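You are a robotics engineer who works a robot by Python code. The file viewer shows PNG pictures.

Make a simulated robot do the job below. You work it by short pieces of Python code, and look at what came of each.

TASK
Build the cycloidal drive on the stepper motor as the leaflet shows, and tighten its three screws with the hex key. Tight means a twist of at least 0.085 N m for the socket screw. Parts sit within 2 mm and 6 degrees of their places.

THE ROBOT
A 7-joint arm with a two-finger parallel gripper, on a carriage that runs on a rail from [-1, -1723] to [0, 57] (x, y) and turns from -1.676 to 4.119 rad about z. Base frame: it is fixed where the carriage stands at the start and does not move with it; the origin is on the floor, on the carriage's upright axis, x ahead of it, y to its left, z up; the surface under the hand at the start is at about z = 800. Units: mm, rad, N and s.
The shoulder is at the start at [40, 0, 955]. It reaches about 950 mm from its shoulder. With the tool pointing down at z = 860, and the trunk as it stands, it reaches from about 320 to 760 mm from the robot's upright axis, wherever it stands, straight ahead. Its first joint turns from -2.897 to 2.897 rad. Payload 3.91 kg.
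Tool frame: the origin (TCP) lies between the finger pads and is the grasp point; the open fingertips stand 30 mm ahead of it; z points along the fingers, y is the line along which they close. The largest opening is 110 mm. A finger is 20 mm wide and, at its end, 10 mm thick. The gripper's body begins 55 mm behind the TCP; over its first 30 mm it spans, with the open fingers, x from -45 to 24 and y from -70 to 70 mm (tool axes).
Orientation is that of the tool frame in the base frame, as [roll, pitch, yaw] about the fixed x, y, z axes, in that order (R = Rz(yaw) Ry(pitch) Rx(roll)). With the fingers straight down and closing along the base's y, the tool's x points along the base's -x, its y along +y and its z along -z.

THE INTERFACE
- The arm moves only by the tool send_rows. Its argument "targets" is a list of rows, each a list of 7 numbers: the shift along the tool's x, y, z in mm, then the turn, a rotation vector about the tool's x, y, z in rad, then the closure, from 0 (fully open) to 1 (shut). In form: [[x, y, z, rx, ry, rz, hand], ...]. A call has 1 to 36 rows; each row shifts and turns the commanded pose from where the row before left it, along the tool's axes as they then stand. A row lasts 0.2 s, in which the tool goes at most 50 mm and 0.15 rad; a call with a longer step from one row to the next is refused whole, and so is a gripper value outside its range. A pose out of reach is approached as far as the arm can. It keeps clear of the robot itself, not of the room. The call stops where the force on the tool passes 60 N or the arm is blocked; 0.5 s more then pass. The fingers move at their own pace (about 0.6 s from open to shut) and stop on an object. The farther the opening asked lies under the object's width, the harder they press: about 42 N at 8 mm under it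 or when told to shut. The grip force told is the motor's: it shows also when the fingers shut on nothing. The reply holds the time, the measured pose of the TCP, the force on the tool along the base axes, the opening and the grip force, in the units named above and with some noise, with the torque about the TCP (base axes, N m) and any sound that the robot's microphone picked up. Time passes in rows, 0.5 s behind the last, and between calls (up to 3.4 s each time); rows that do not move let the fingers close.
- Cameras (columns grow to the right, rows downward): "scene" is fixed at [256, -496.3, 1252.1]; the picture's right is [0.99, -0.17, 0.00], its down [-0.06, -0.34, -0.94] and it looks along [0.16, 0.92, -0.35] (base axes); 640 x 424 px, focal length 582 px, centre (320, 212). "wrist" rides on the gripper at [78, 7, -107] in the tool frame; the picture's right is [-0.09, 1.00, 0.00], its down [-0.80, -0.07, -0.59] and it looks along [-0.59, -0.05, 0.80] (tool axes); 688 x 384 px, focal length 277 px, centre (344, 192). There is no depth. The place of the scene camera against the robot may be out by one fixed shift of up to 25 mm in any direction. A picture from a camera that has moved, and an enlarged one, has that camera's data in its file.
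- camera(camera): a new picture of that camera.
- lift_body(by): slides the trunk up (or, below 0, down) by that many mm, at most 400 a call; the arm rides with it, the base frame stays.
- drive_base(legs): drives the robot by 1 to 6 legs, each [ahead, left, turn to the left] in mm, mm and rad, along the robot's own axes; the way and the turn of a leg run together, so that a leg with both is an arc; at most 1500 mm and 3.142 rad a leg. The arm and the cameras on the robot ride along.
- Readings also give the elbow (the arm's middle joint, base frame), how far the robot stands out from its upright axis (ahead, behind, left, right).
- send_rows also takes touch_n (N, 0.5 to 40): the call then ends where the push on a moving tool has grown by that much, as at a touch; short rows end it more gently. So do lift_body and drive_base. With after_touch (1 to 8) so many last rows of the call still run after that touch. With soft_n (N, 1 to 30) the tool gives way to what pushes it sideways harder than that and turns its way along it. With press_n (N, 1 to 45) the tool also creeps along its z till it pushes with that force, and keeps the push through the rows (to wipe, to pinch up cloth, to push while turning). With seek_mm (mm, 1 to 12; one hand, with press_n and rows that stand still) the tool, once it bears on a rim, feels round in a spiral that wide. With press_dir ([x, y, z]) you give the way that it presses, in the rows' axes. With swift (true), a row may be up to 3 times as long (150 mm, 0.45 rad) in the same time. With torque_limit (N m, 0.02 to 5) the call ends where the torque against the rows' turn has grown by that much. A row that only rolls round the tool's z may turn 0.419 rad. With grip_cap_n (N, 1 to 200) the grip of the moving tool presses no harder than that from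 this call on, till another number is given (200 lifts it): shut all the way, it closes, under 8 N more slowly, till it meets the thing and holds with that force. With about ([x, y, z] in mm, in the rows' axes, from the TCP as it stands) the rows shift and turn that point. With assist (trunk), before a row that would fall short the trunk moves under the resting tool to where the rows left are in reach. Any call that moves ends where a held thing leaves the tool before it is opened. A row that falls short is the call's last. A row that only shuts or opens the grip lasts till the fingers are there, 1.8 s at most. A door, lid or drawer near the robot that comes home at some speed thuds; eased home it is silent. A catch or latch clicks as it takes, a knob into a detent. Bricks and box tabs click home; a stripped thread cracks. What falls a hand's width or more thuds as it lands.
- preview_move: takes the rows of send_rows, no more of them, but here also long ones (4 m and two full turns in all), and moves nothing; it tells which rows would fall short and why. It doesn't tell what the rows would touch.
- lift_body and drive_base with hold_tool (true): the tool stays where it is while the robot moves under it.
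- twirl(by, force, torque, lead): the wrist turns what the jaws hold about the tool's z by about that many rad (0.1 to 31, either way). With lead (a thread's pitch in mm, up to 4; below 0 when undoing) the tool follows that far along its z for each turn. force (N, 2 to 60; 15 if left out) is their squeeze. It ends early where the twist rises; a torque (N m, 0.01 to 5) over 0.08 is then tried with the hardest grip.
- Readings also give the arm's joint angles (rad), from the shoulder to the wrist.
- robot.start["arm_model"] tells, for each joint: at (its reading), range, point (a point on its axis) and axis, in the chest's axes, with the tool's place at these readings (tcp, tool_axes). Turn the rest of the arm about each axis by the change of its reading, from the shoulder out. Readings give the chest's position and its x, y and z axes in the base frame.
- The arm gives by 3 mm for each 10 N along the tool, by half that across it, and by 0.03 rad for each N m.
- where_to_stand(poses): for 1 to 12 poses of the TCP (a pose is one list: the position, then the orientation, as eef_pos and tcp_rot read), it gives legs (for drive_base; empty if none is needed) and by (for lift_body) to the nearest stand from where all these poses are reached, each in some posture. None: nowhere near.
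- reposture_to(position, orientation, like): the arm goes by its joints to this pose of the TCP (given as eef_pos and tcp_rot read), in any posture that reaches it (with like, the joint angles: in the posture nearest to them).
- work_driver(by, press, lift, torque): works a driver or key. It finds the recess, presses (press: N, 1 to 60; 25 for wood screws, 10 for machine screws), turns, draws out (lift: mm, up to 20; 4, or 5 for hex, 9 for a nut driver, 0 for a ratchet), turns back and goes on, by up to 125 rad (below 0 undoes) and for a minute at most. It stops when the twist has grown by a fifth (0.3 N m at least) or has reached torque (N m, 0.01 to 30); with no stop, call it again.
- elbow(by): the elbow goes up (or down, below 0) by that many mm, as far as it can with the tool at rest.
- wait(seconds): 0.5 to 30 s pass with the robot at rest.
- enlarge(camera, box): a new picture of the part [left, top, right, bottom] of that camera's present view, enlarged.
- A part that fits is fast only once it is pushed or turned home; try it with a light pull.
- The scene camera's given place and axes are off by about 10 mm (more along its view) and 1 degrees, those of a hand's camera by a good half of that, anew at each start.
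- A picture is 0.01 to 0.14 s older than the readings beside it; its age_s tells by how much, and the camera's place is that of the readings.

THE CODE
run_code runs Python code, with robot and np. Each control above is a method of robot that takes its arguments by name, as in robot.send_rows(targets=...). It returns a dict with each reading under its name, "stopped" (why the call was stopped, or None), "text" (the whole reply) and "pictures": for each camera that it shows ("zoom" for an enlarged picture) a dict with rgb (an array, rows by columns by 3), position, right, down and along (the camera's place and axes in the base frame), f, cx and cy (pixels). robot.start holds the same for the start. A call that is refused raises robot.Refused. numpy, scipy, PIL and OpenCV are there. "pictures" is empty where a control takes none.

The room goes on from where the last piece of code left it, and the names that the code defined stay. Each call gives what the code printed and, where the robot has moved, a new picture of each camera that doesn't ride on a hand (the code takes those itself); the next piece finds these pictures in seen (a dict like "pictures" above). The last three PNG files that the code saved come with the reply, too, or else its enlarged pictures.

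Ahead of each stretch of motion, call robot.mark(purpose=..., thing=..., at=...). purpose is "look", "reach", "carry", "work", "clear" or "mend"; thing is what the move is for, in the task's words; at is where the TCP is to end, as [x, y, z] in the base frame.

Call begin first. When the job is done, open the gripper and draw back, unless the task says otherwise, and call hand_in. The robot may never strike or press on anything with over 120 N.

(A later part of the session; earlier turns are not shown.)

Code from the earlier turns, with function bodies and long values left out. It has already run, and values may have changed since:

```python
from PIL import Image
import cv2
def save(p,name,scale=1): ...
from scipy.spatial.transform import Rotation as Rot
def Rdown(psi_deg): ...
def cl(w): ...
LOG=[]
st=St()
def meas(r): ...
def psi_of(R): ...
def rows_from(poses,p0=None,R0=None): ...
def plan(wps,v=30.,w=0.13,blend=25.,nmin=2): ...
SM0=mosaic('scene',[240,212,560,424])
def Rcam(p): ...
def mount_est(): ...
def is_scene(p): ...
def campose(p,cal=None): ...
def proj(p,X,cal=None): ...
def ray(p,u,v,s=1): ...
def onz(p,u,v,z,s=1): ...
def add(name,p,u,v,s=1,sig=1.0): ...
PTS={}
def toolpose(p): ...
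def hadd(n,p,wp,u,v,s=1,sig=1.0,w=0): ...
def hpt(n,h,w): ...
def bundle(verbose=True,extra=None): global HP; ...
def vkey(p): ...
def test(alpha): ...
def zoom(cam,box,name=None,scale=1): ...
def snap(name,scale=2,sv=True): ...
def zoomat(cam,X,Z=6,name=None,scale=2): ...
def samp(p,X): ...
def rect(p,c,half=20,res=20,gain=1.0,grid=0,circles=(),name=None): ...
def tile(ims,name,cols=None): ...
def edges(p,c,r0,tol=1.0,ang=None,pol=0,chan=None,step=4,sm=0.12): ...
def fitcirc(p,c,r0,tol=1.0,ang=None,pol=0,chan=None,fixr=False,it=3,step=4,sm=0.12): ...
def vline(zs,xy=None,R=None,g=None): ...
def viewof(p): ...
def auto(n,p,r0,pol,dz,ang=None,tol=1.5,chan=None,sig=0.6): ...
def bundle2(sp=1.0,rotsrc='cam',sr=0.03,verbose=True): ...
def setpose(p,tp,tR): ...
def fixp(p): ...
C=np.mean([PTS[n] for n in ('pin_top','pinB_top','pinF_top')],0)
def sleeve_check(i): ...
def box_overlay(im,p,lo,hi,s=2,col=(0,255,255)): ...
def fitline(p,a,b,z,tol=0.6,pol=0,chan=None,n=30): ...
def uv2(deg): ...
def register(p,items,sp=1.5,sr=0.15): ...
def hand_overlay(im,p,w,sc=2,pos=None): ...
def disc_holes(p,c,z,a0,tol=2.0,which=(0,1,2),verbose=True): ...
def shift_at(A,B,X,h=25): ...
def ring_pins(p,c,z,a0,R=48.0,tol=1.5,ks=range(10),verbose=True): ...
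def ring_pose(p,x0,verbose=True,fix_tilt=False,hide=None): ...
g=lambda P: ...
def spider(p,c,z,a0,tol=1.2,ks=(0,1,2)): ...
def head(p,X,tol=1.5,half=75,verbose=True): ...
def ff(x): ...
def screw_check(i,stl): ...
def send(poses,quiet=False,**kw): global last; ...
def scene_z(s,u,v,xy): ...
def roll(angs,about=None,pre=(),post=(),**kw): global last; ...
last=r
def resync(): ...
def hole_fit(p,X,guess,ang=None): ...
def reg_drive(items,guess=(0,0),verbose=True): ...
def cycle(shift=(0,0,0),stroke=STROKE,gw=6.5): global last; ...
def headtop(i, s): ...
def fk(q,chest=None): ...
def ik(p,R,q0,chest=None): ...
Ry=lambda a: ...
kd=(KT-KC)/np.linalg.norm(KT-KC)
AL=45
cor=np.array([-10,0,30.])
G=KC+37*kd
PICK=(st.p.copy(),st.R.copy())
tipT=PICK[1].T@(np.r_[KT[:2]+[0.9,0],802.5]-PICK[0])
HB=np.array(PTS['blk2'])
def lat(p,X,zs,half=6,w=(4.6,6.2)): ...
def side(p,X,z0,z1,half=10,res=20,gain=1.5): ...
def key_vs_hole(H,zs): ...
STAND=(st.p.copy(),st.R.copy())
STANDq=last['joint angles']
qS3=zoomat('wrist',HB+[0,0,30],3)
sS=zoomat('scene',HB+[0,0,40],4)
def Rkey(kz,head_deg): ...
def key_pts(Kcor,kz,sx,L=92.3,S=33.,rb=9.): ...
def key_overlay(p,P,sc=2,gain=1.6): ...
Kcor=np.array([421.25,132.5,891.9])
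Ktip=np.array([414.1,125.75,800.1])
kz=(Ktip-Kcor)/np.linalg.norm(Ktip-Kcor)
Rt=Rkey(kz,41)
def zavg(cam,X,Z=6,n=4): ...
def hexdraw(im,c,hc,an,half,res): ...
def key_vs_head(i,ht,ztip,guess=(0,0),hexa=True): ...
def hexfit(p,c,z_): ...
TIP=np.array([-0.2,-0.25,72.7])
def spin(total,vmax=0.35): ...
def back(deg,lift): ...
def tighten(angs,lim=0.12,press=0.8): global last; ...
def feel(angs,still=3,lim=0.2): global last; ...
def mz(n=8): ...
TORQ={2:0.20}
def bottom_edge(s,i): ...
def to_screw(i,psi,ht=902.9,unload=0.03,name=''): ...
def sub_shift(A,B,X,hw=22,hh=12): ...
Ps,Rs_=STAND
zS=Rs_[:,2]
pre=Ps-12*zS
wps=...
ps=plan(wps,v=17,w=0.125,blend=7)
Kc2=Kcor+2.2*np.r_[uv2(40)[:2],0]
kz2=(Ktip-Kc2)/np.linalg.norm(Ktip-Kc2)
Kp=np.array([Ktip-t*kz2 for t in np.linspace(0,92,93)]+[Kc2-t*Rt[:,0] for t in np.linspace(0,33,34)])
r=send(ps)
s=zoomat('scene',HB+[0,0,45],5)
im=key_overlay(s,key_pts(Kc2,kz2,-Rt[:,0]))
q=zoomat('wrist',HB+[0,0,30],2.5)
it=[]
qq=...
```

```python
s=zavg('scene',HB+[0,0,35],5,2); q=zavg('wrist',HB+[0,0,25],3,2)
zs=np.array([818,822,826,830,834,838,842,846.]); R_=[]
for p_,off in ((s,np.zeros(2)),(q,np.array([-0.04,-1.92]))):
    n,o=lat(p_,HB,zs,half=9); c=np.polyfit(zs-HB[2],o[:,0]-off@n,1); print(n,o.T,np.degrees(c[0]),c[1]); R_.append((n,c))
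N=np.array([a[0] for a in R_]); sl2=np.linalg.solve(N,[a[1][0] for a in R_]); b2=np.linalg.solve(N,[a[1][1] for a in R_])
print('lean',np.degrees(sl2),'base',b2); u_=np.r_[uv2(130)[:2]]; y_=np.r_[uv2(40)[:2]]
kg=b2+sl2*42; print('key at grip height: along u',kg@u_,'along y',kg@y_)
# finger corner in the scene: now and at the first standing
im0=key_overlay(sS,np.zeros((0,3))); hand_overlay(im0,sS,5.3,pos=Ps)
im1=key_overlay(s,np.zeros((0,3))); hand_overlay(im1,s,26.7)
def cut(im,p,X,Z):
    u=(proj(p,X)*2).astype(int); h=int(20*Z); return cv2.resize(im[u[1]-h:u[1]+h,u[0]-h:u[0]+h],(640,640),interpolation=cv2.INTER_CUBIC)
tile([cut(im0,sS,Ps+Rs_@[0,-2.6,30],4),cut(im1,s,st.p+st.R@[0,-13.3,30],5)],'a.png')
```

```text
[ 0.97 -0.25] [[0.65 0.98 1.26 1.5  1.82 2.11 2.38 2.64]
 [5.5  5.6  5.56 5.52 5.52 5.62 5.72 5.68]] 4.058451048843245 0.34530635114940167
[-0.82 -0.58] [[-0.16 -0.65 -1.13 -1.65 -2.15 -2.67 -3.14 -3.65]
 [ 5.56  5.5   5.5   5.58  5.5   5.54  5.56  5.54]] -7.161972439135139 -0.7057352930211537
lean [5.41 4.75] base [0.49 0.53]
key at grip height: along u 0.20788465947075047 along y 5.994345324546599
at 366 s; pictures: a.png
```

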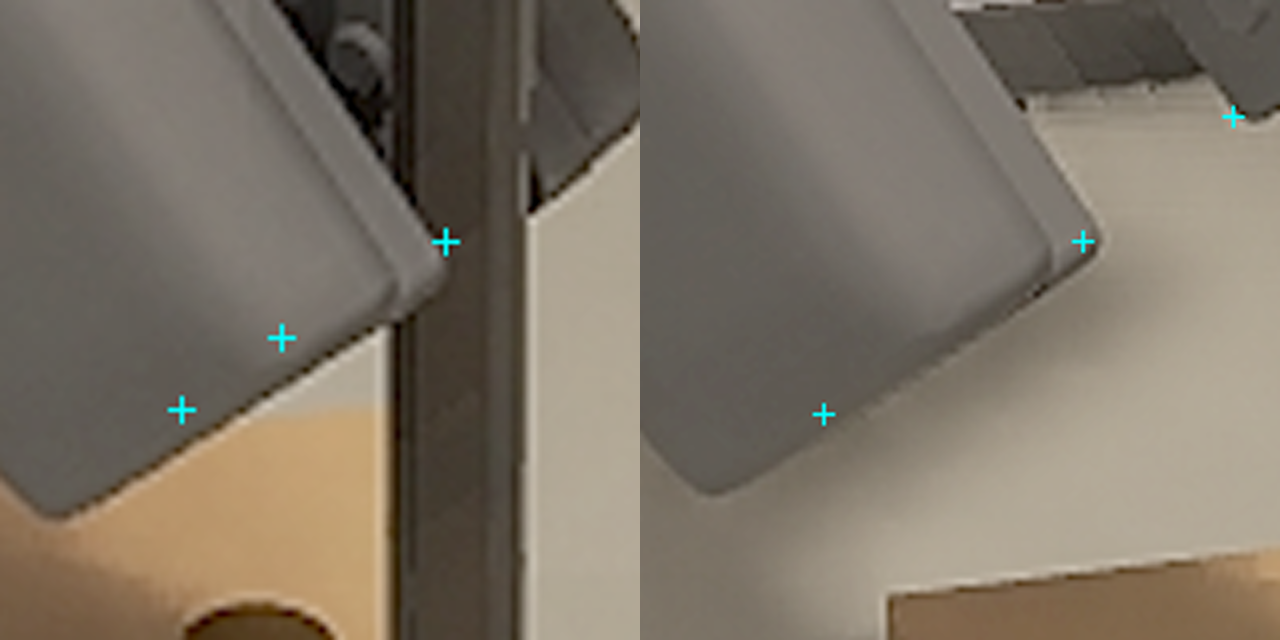

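```python
st.p=st.p+[1.07,0.83,0.5]
Pg=Ps-0.3*np.r_[u_,0]
r=send([(Pg-8*zS,Rs_,cl(26)),(Pg-3*zS,Rs_,cl(26)),(Pg,Rs_,cl(22)),(Pg,Rs_,cl(17)),(Pg,Rs_,cl(13)),(Pg,Rs_,cl(9)),(Pg,Rs_,cl(3.3)),(Pg,Rs_,cl(3.3))])
s=zavg('scene',HB+[0,0,40],4,2); q=zavg('wrist',HB+[0,0,30],3,2)
tile([cut(key_overlay(sS,np.zeros((0,3))),sS,Ps+Rs_@[-5,-2.6,30],4),cut(key_overlay(s,np.zeros((0,3))),s,Ps+Rs_@[-5,-2.6,30],4)],'a.png')
Image.fromarray(np.vstack([key_overlay(qS3,np.zeros((0,3)),sc=1),key_overlay(q,np.zeros((0,3)),sc=1)])).resize((1032,1152)).save('w.png')
save(s,'b.png',2)
zs=np.array([818,822,826,830,834,838.]); R_=[]
for p_ in (s,zavg('wrist',HB+[0,0,15],5,2)):
    n,o=lat(p_,HB,zs,half=7); c=np.polyfit(zs-HB[2],o[:,0],1); print(n,o.T,np.degrees(c[0]),c[1]); R_.append((n,c))
sl3=np.linalg.solve(np.array([a[0] for a in R_]),[a[1][0] for a in R_]); print('lean',np.degrees(sl3),'u',np.degrees(sl3@u_),'y',np.degrees(sl3@y_))
```

```text
t 368.6 pos [398.9 145.3 872. ] cmd [398.26 146.34 871.99] psi -50.00 rerr(deg) [-0.01 -0.04  0.03] F [-0.1, -0.1, -0.3] M [-0.02, -0.02, 0.01] w 5.3 gf 7.6 stop None
[ 0.97 -0.25] [[-0.07  0.06  0.13  0.22  0.3   0.48]
 [ 5.62  5.32  5.42  5.6   5.68  5.64]] 1.4569498219040624 -0.18627545668548773
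[-0.82 -0.57] [[0.54 0.46 0.4  0.34 0.29 0.22]
 [5.56 5.56 5.56 5.56 5.54 5.56]] -0.8880845824527567 0.6023270808071018
lean [ 1.39 -0.44] u -1.2316591354312398 y 0.7824550991547362
at 369 s; pictures: scene, a.png, w.png, b.png
```

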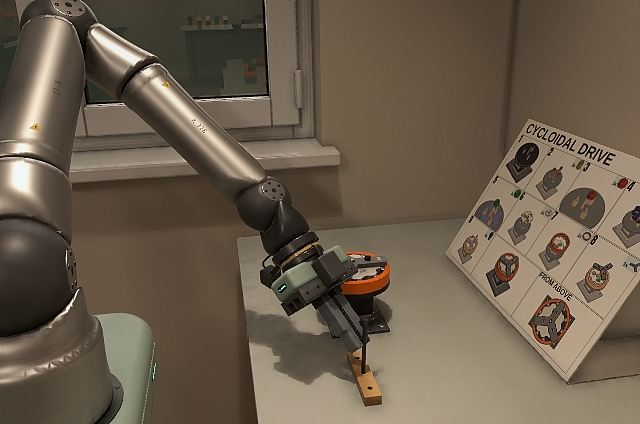

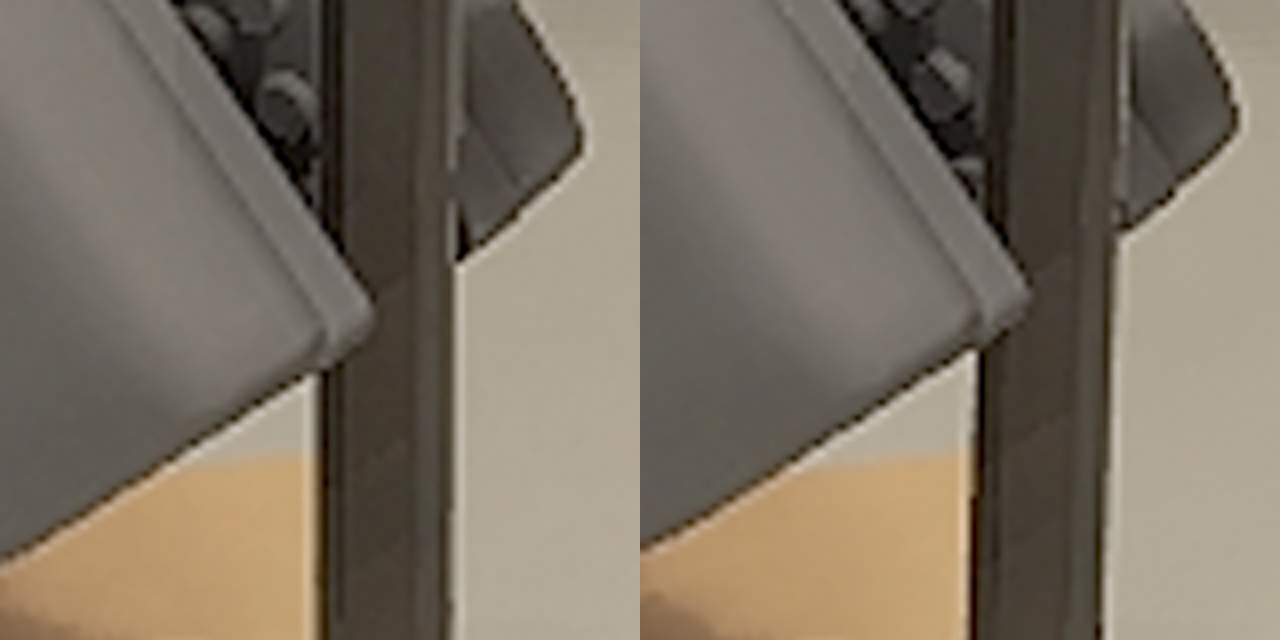

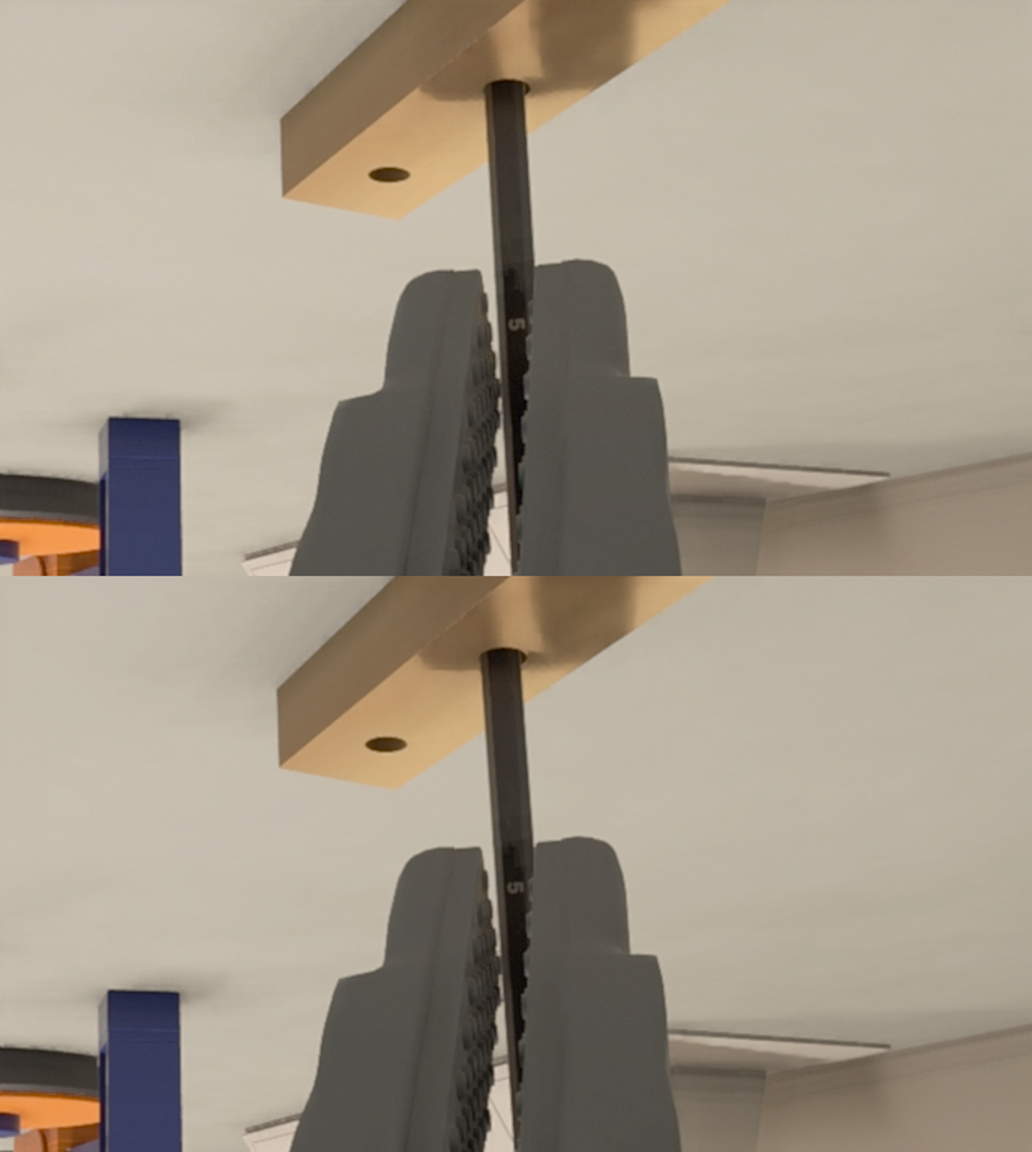

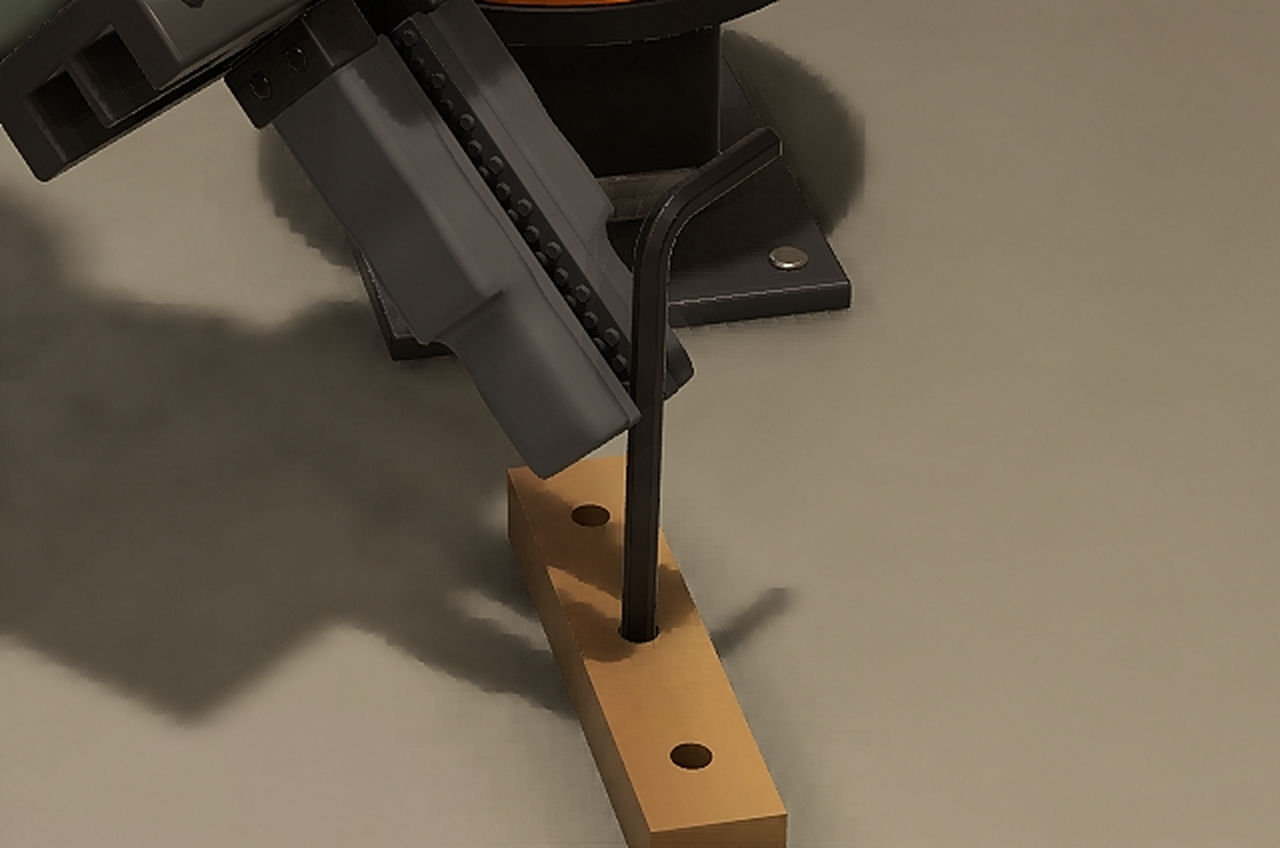

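```python
up=np.r_[sl3,1]; up/=np.linalg.norm(up); kT=-st.R.T@up
kT0=np.array([1,0,1])/np.sqrt(2); ax=np.cross(kT,kT0); Rf=PICK[1]@Rot.from_rotvec(ax).as_matrix()
print(Rf@kT,kd)
Pl=PICK[0]+PICK[1]@cor-Rf@cor-[0.9,0.15,0]
ps0=[(st.p+a*up,st.R,st.g) for a in (1.5,5,10,17)]
sv=st.p; st.p=ps0[-1][0]
wps=[(Pg+[-3,3,36],Rdown(-53)@Ry(AL-84),st.g),(np.array([372,160,905.]),Rdown(-68.4)@Ry(10),st.g),(Pl+[1,0,28],Rf@Ry(-2),st.g),(Pl+[0,0,7],Rf,st.g)]
ps1=plan(wps,v=18,w=0.10,blend=10); st.p=sv
for a in ps0+ps1: print(np.round(a[0]+a[1]@tipT),end=' ')
print(robot.preview_move(targets=rows_from(ps0+ps1))['text'])
robot.mark(purpose='carry',thing='hex key',at=[float(v) for v in Pl])
r=send(ps0+ps1); print(r['joint angles'])
p=snap('v30'); s=zoomat('scene',[*G[:2],815],6,'b.png')
```

```text
[-0.16  0.99  0.  ] [-0.16  0.99  0.  ]
[414. 127. 804.] [415. 127. 808.] [415. 127. 813.] [415. 127. 820.] [412. 129. 825.] [405. 135. 835.] [399. 143. 835.] [393. 150. 834.] [387. 157. 833.] [381. 164. 834.] [375. 172. 835.] [370. 179. 836.] [365. 186. 838.] [360. 193. 841.] [356. 200. 843.] [351. 206. 840.] [347. 212. 837.] [343. 218. 834.] [339. 223. 831.] [336. 227. 829.] [333. 231. 825.] [332. 232. 813.] [332. 232. 808.] every row is in reach
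 t 373.7 pos [342.4 163.7 835.1] cmd [342.15 163.92 835.3 ] psi -81.68 rerr(deg) [-0.26 -0.14 -0.3 ] F [0.5, 0.1, 0.2] M [-0.03, -0.03, -0.01] w 5.2 gf 7.7 stop None
[-0.358, 0.613, -0.504, 2.433, 1.316, 1.07, 0.106]
at 374 s; pictures: scene, w.png, b.png
```

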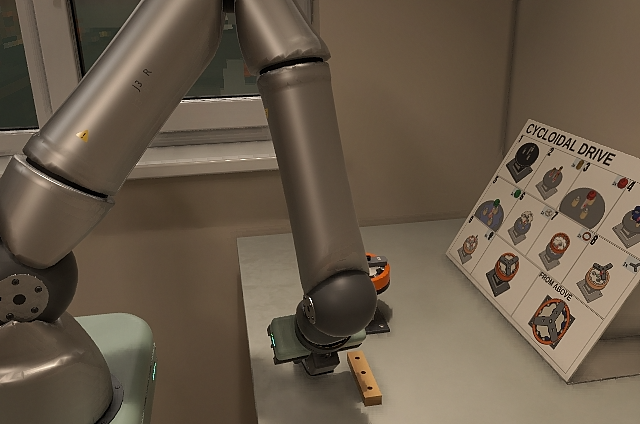

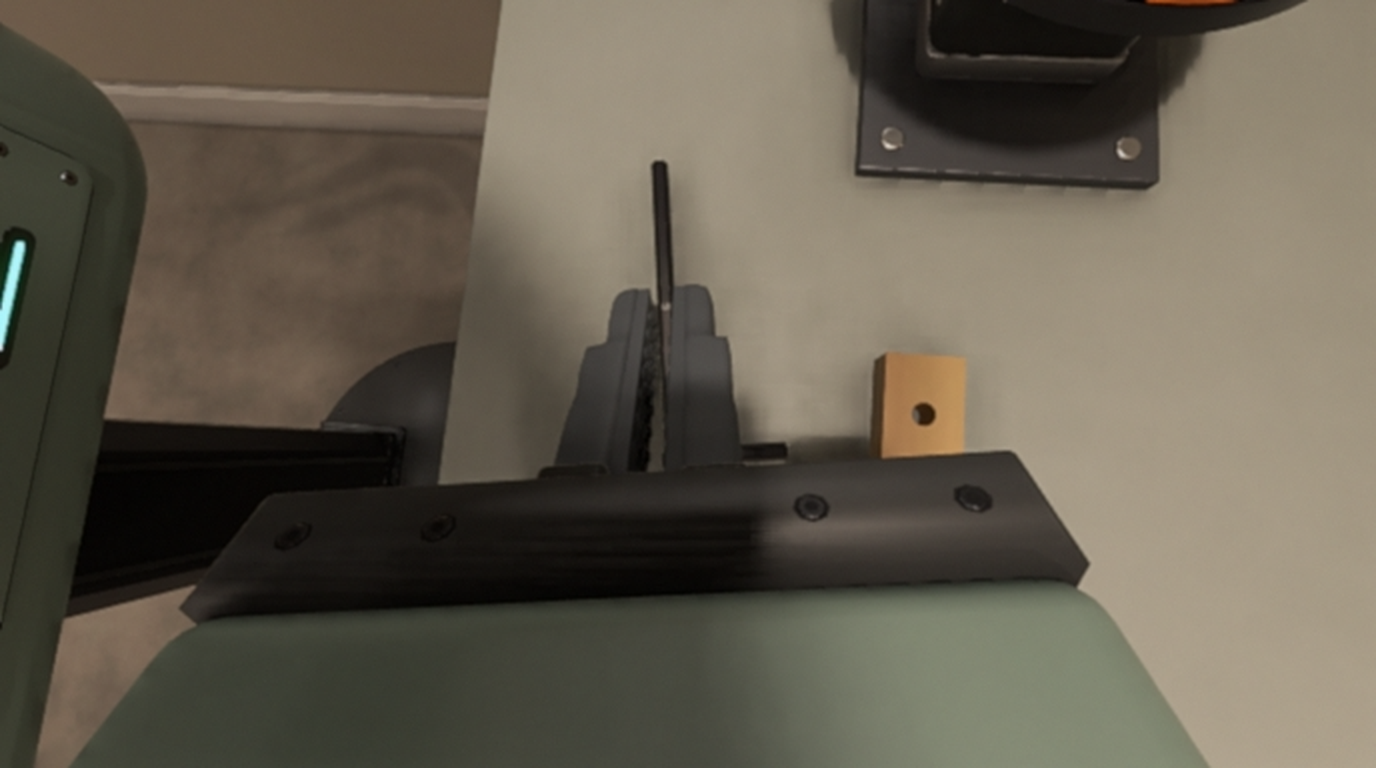

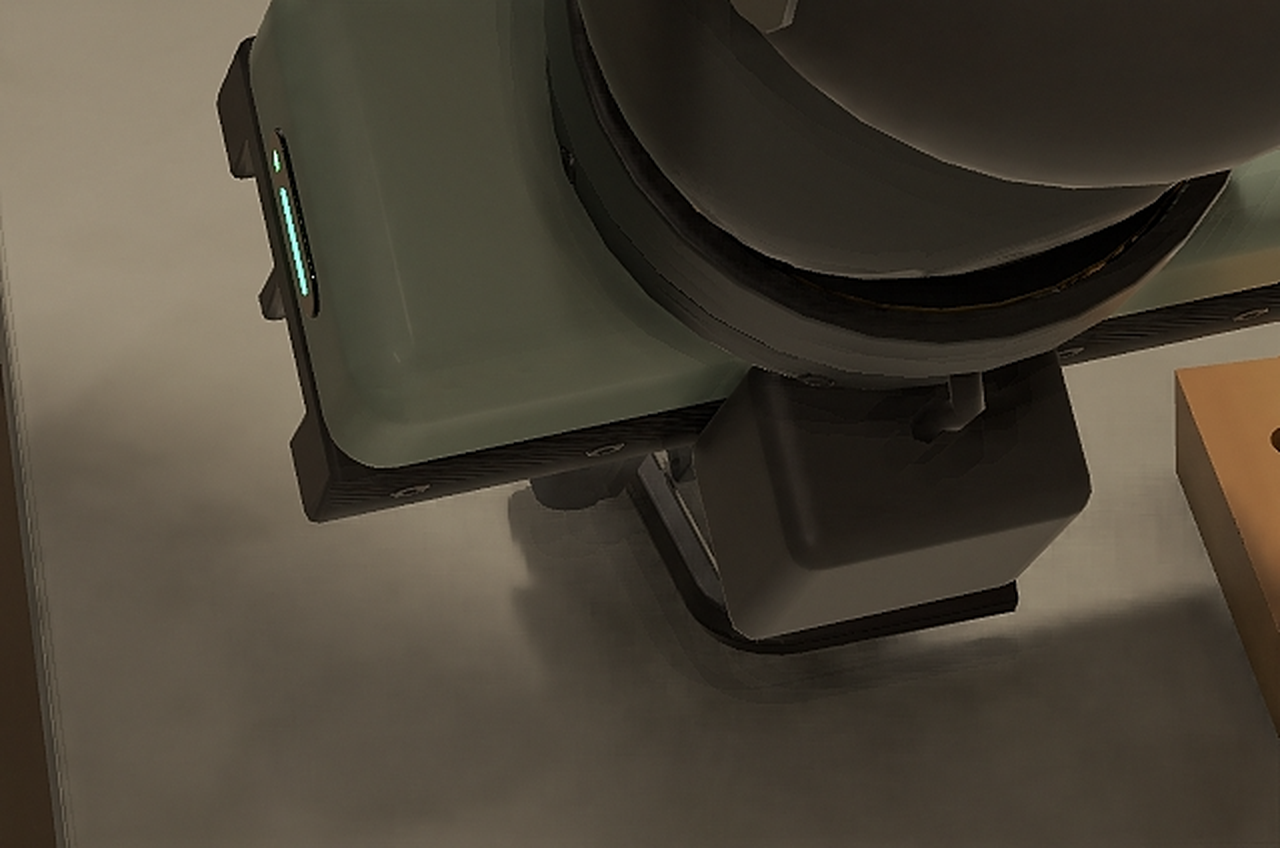

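```python
z0=st.p[2]
r=send(vline([z0-a for a in (2,4,5.3,6.2,7.0,7.7,8.4,9.1)]),touch_n=2.5)
print(z0-st.p[2])
if r['stopped']:
    END=np.array([385,135,1010.])
    robot.mark(purpose='clear',thing='hex key',at=[float(v) for v in END])
    p0=st.p.copy()
    ps0=[(p0,st.R,cl(9)),(p0+[0,0,0.3],st.R,cl(17)),(p0+[0,0,3],st.R,cl(24)),(p0+[0,0,10],st.R,cl(28))]
    sv=(st.p,st.g); st.p,st.g=ps0[-1][0],ps0[-1][2]
    ps1=plan([(p0+[2,-4,50],Rdown(-81)@Ry(38),cl(55)),(END,Rdown(-80),0.0)],v=24,w=0.11,blend=15); st.p,st.g=sv
    r=send(ps0+ps1,grip_cap_n=200)
    p=snap('vend'); s=zoomat('scene',[400,230,840],3,'b.png')
```

```text
t 375.4 pos [342.5 161.8 828.9] cmd [342.15 163.92 828.9 ] psi -81.68 rerr(deg) [-0.26 -0.14 -0.3 ] F [-0.4, -0.4, 0.4] M [0.0, 0.05, -0.01] w 5.3 gf 8.0 stop stopped in row 6: the force on the tool changed by as much as was asked; the commanded pose now lies on the row's line, as far along as the tool got
6.397344659236069
 t 378.7 pos [ 386.6  133.  1010.9] cmd [ 385.  135. 1010.] psi -80.25 rerr(deg) [-0.21 -0.13 -0.25] F [-0.2, -0.5, 0.0] M [0.06, -0.01, -0.01] w 107.7 gf 0.1 stop None
at 379 s; pictures: scene, w.png, b.png
```

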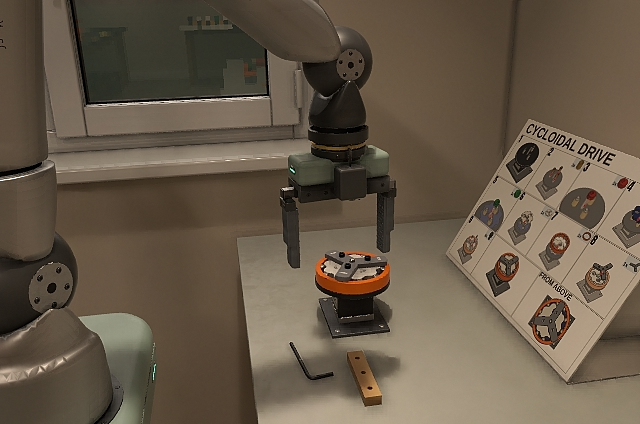

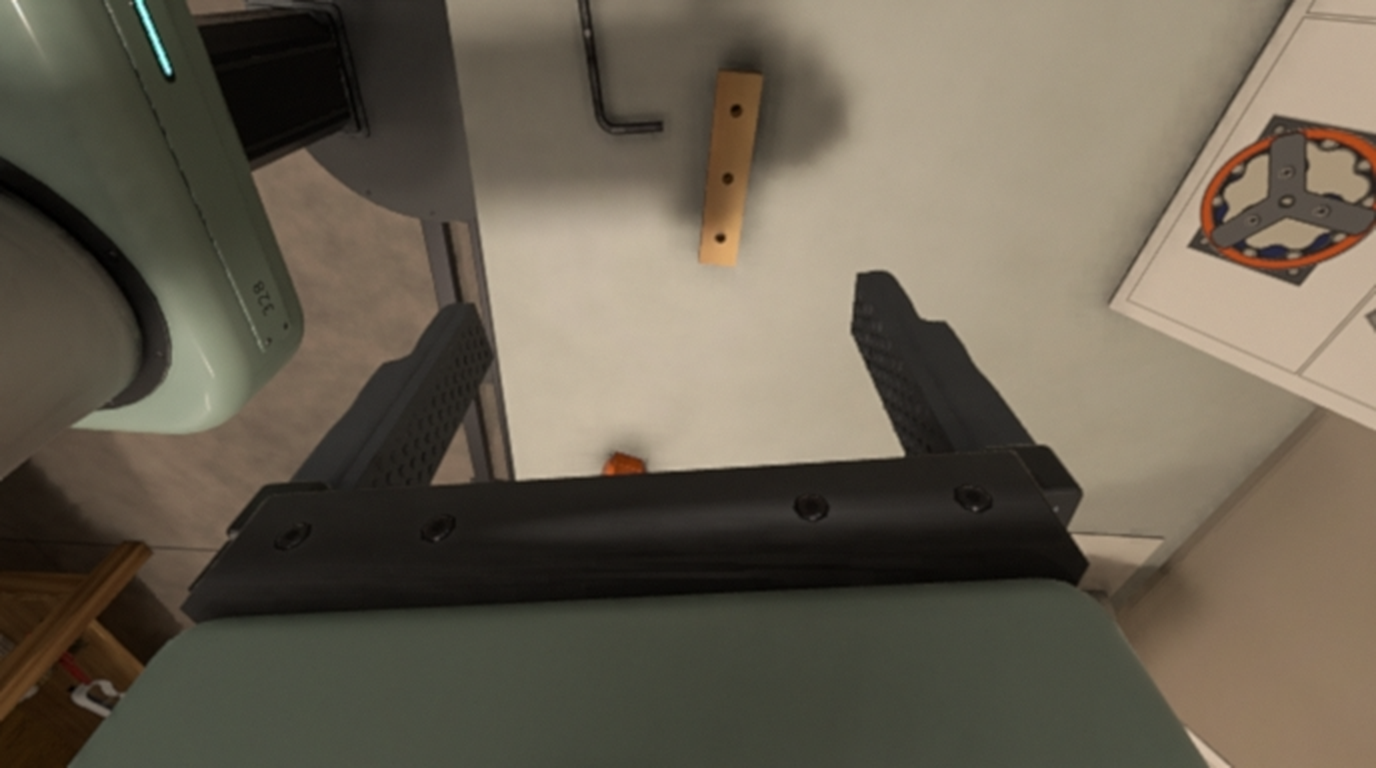

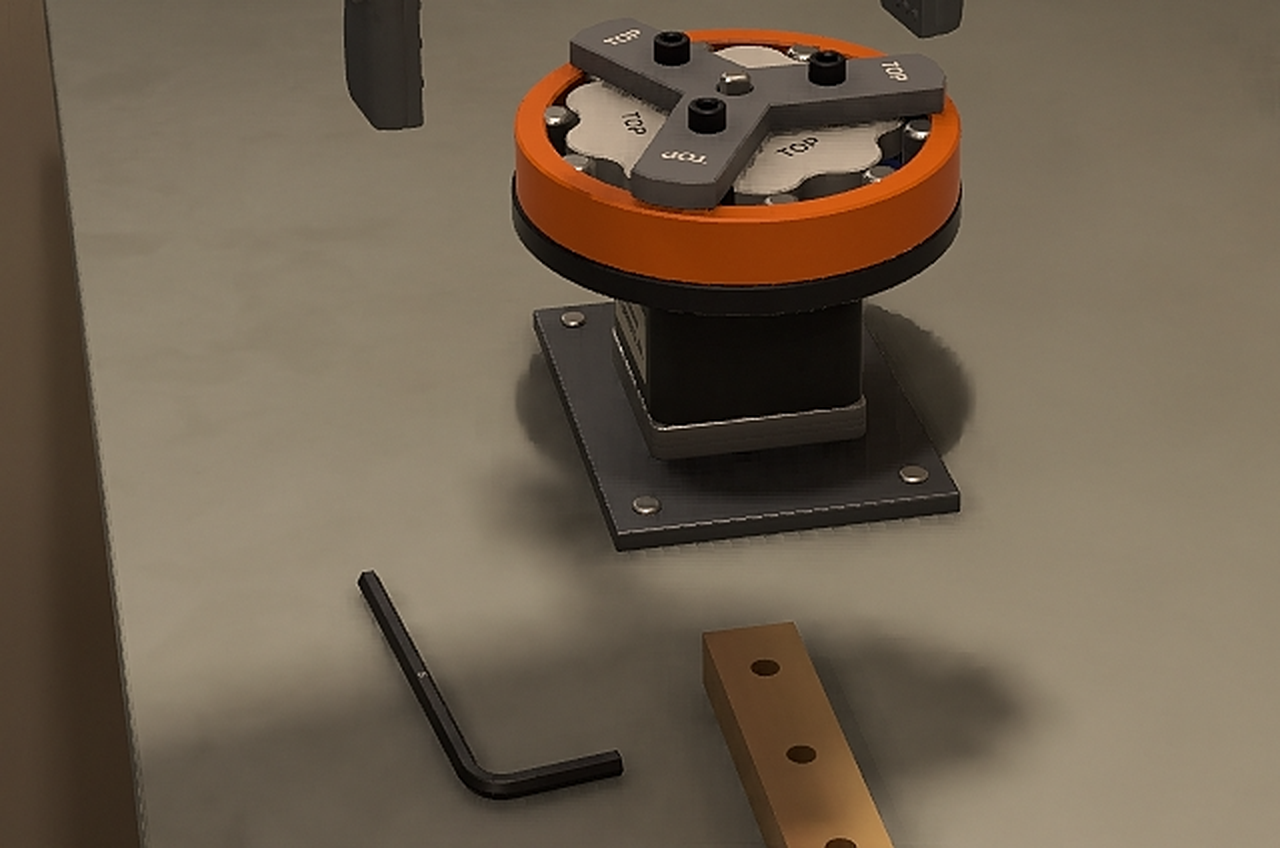

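```python
s=zavg('scene',[*C[:2],885],6,4); save(s,'a.png',2)
zoom('scene',[440,110,640,390],'b.png',2)
s2=zavg('scene',[355,190,802.5],6,2)
tile([rect(SM0,[360,190,802.5],60,5,1.6,grid=10),rect(s2,[360,190,802.5],60,5,1.6,grid=10)],'c.png')
print([bottom_edge(s,i)[1] for i in range(3)],TORQ)
print(last['text'])
print([ (L['time'],l) for L in LOG for l in L['text'].split('\n') if any(w in l.lower() for w in ('sound','crack','thud','click'))])
```

```text
[896.53, 896.68, 896.55] {2: 0.26, 1: 0.16, 0: 0.2}
time: 378.7
eef_pos: [386.6, 133.0, 1010.9]
tcp_rot: [3.14, 0.004, 1.741]
ft_force: [-0.2, -0.5, 0.0]
moment: [0.06, -0.01, -0.01]
width: 107.7
grasp_force: 0.1
joint angles: [-0.922, 0.031, -0.716, 2.208, 0.023, 0.909, 1.593]
elbow: [81.5, 73.4, 1408.0]
joints allow a turn about the tool's z of: [1.396, -4.538]
trunk travel left (down, up): [-473.0, 117.0]
robot x, y, heading: [2.1, 57.4, 0.002]
stands out: [456.0, 209.0, 257.0, 1991.0]
chest position: [-0.3, 58.4, 1028.5]
chest axes: [[1.0, 0.0, 0.0001], [0.0, 1.0, 0.0], [-0.0001, 0.0, 1.0]]
stops so far: 1, the hardest at 67 N
[]
at 379 s; pictures: a.png, b.png, c.png
```

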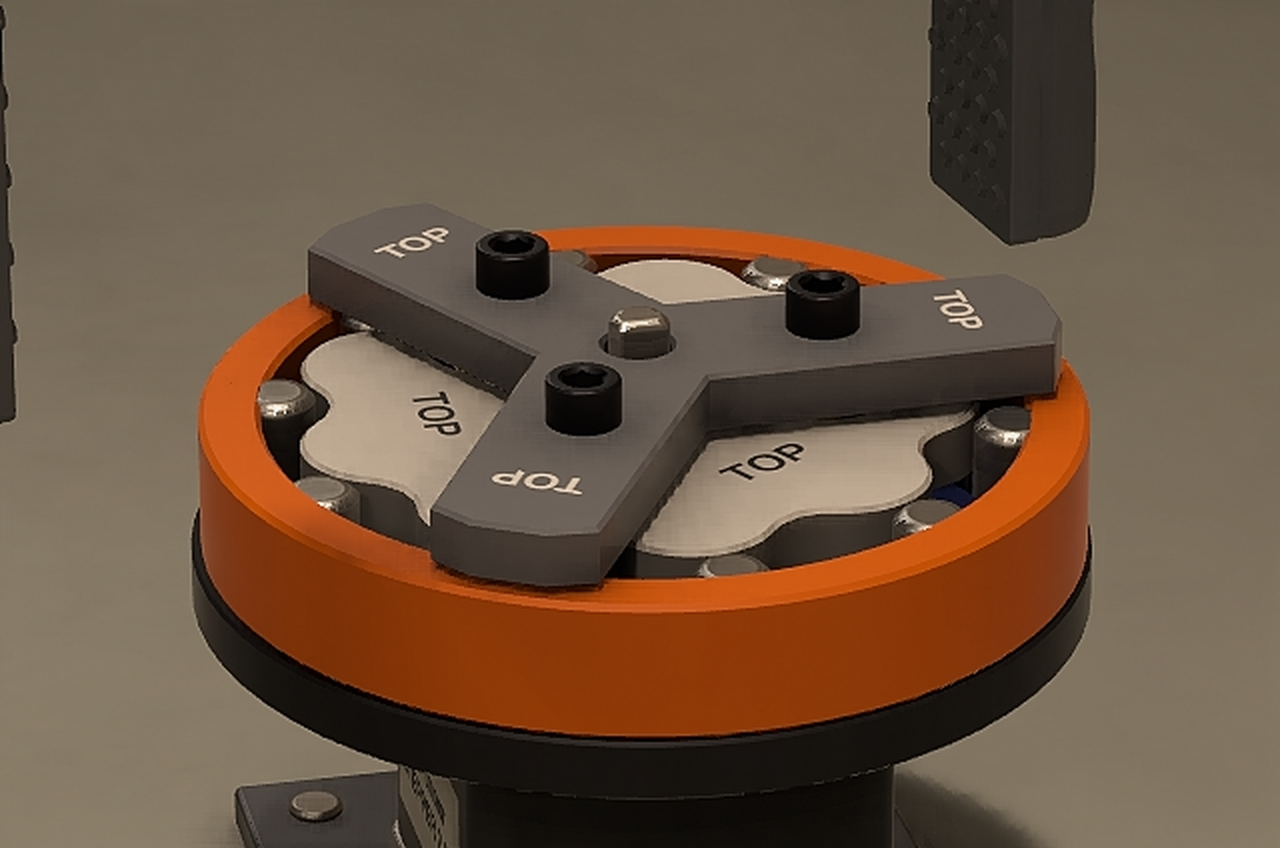

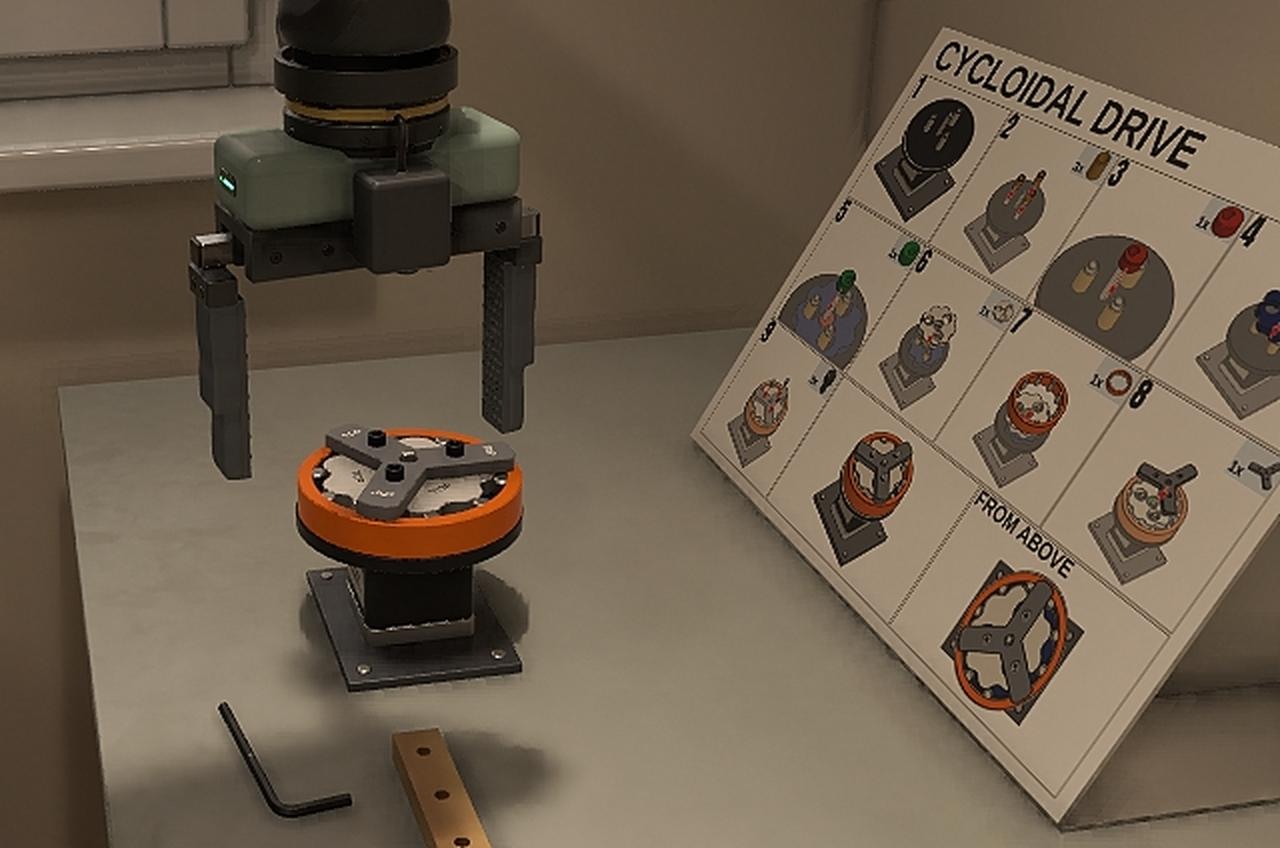

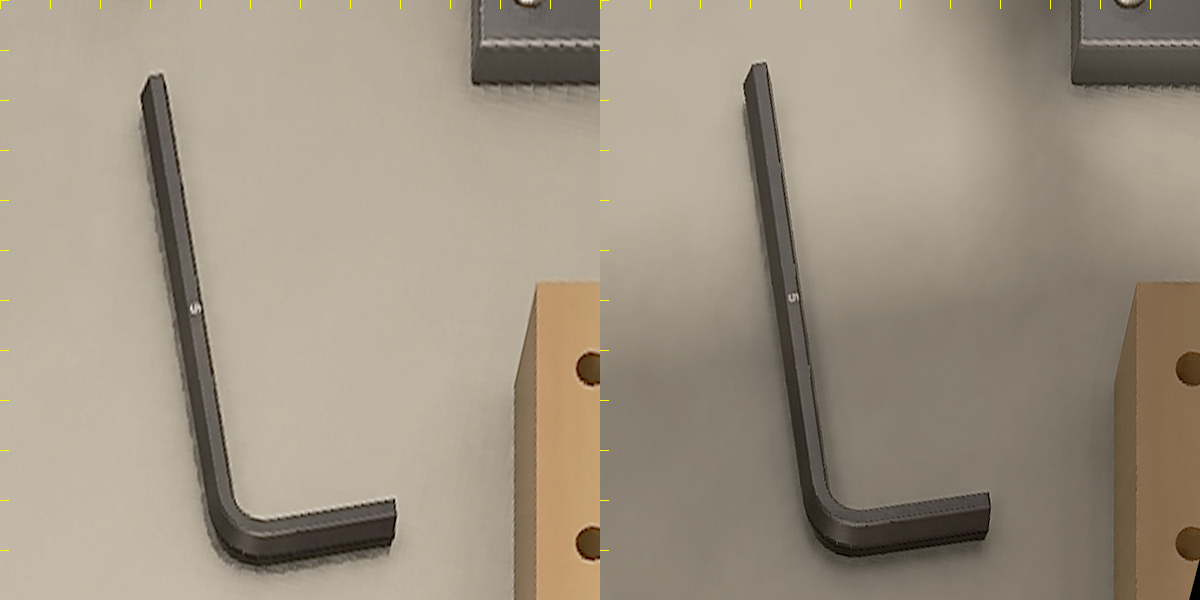

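Request:
hand_in()

```text
Handed in.
```

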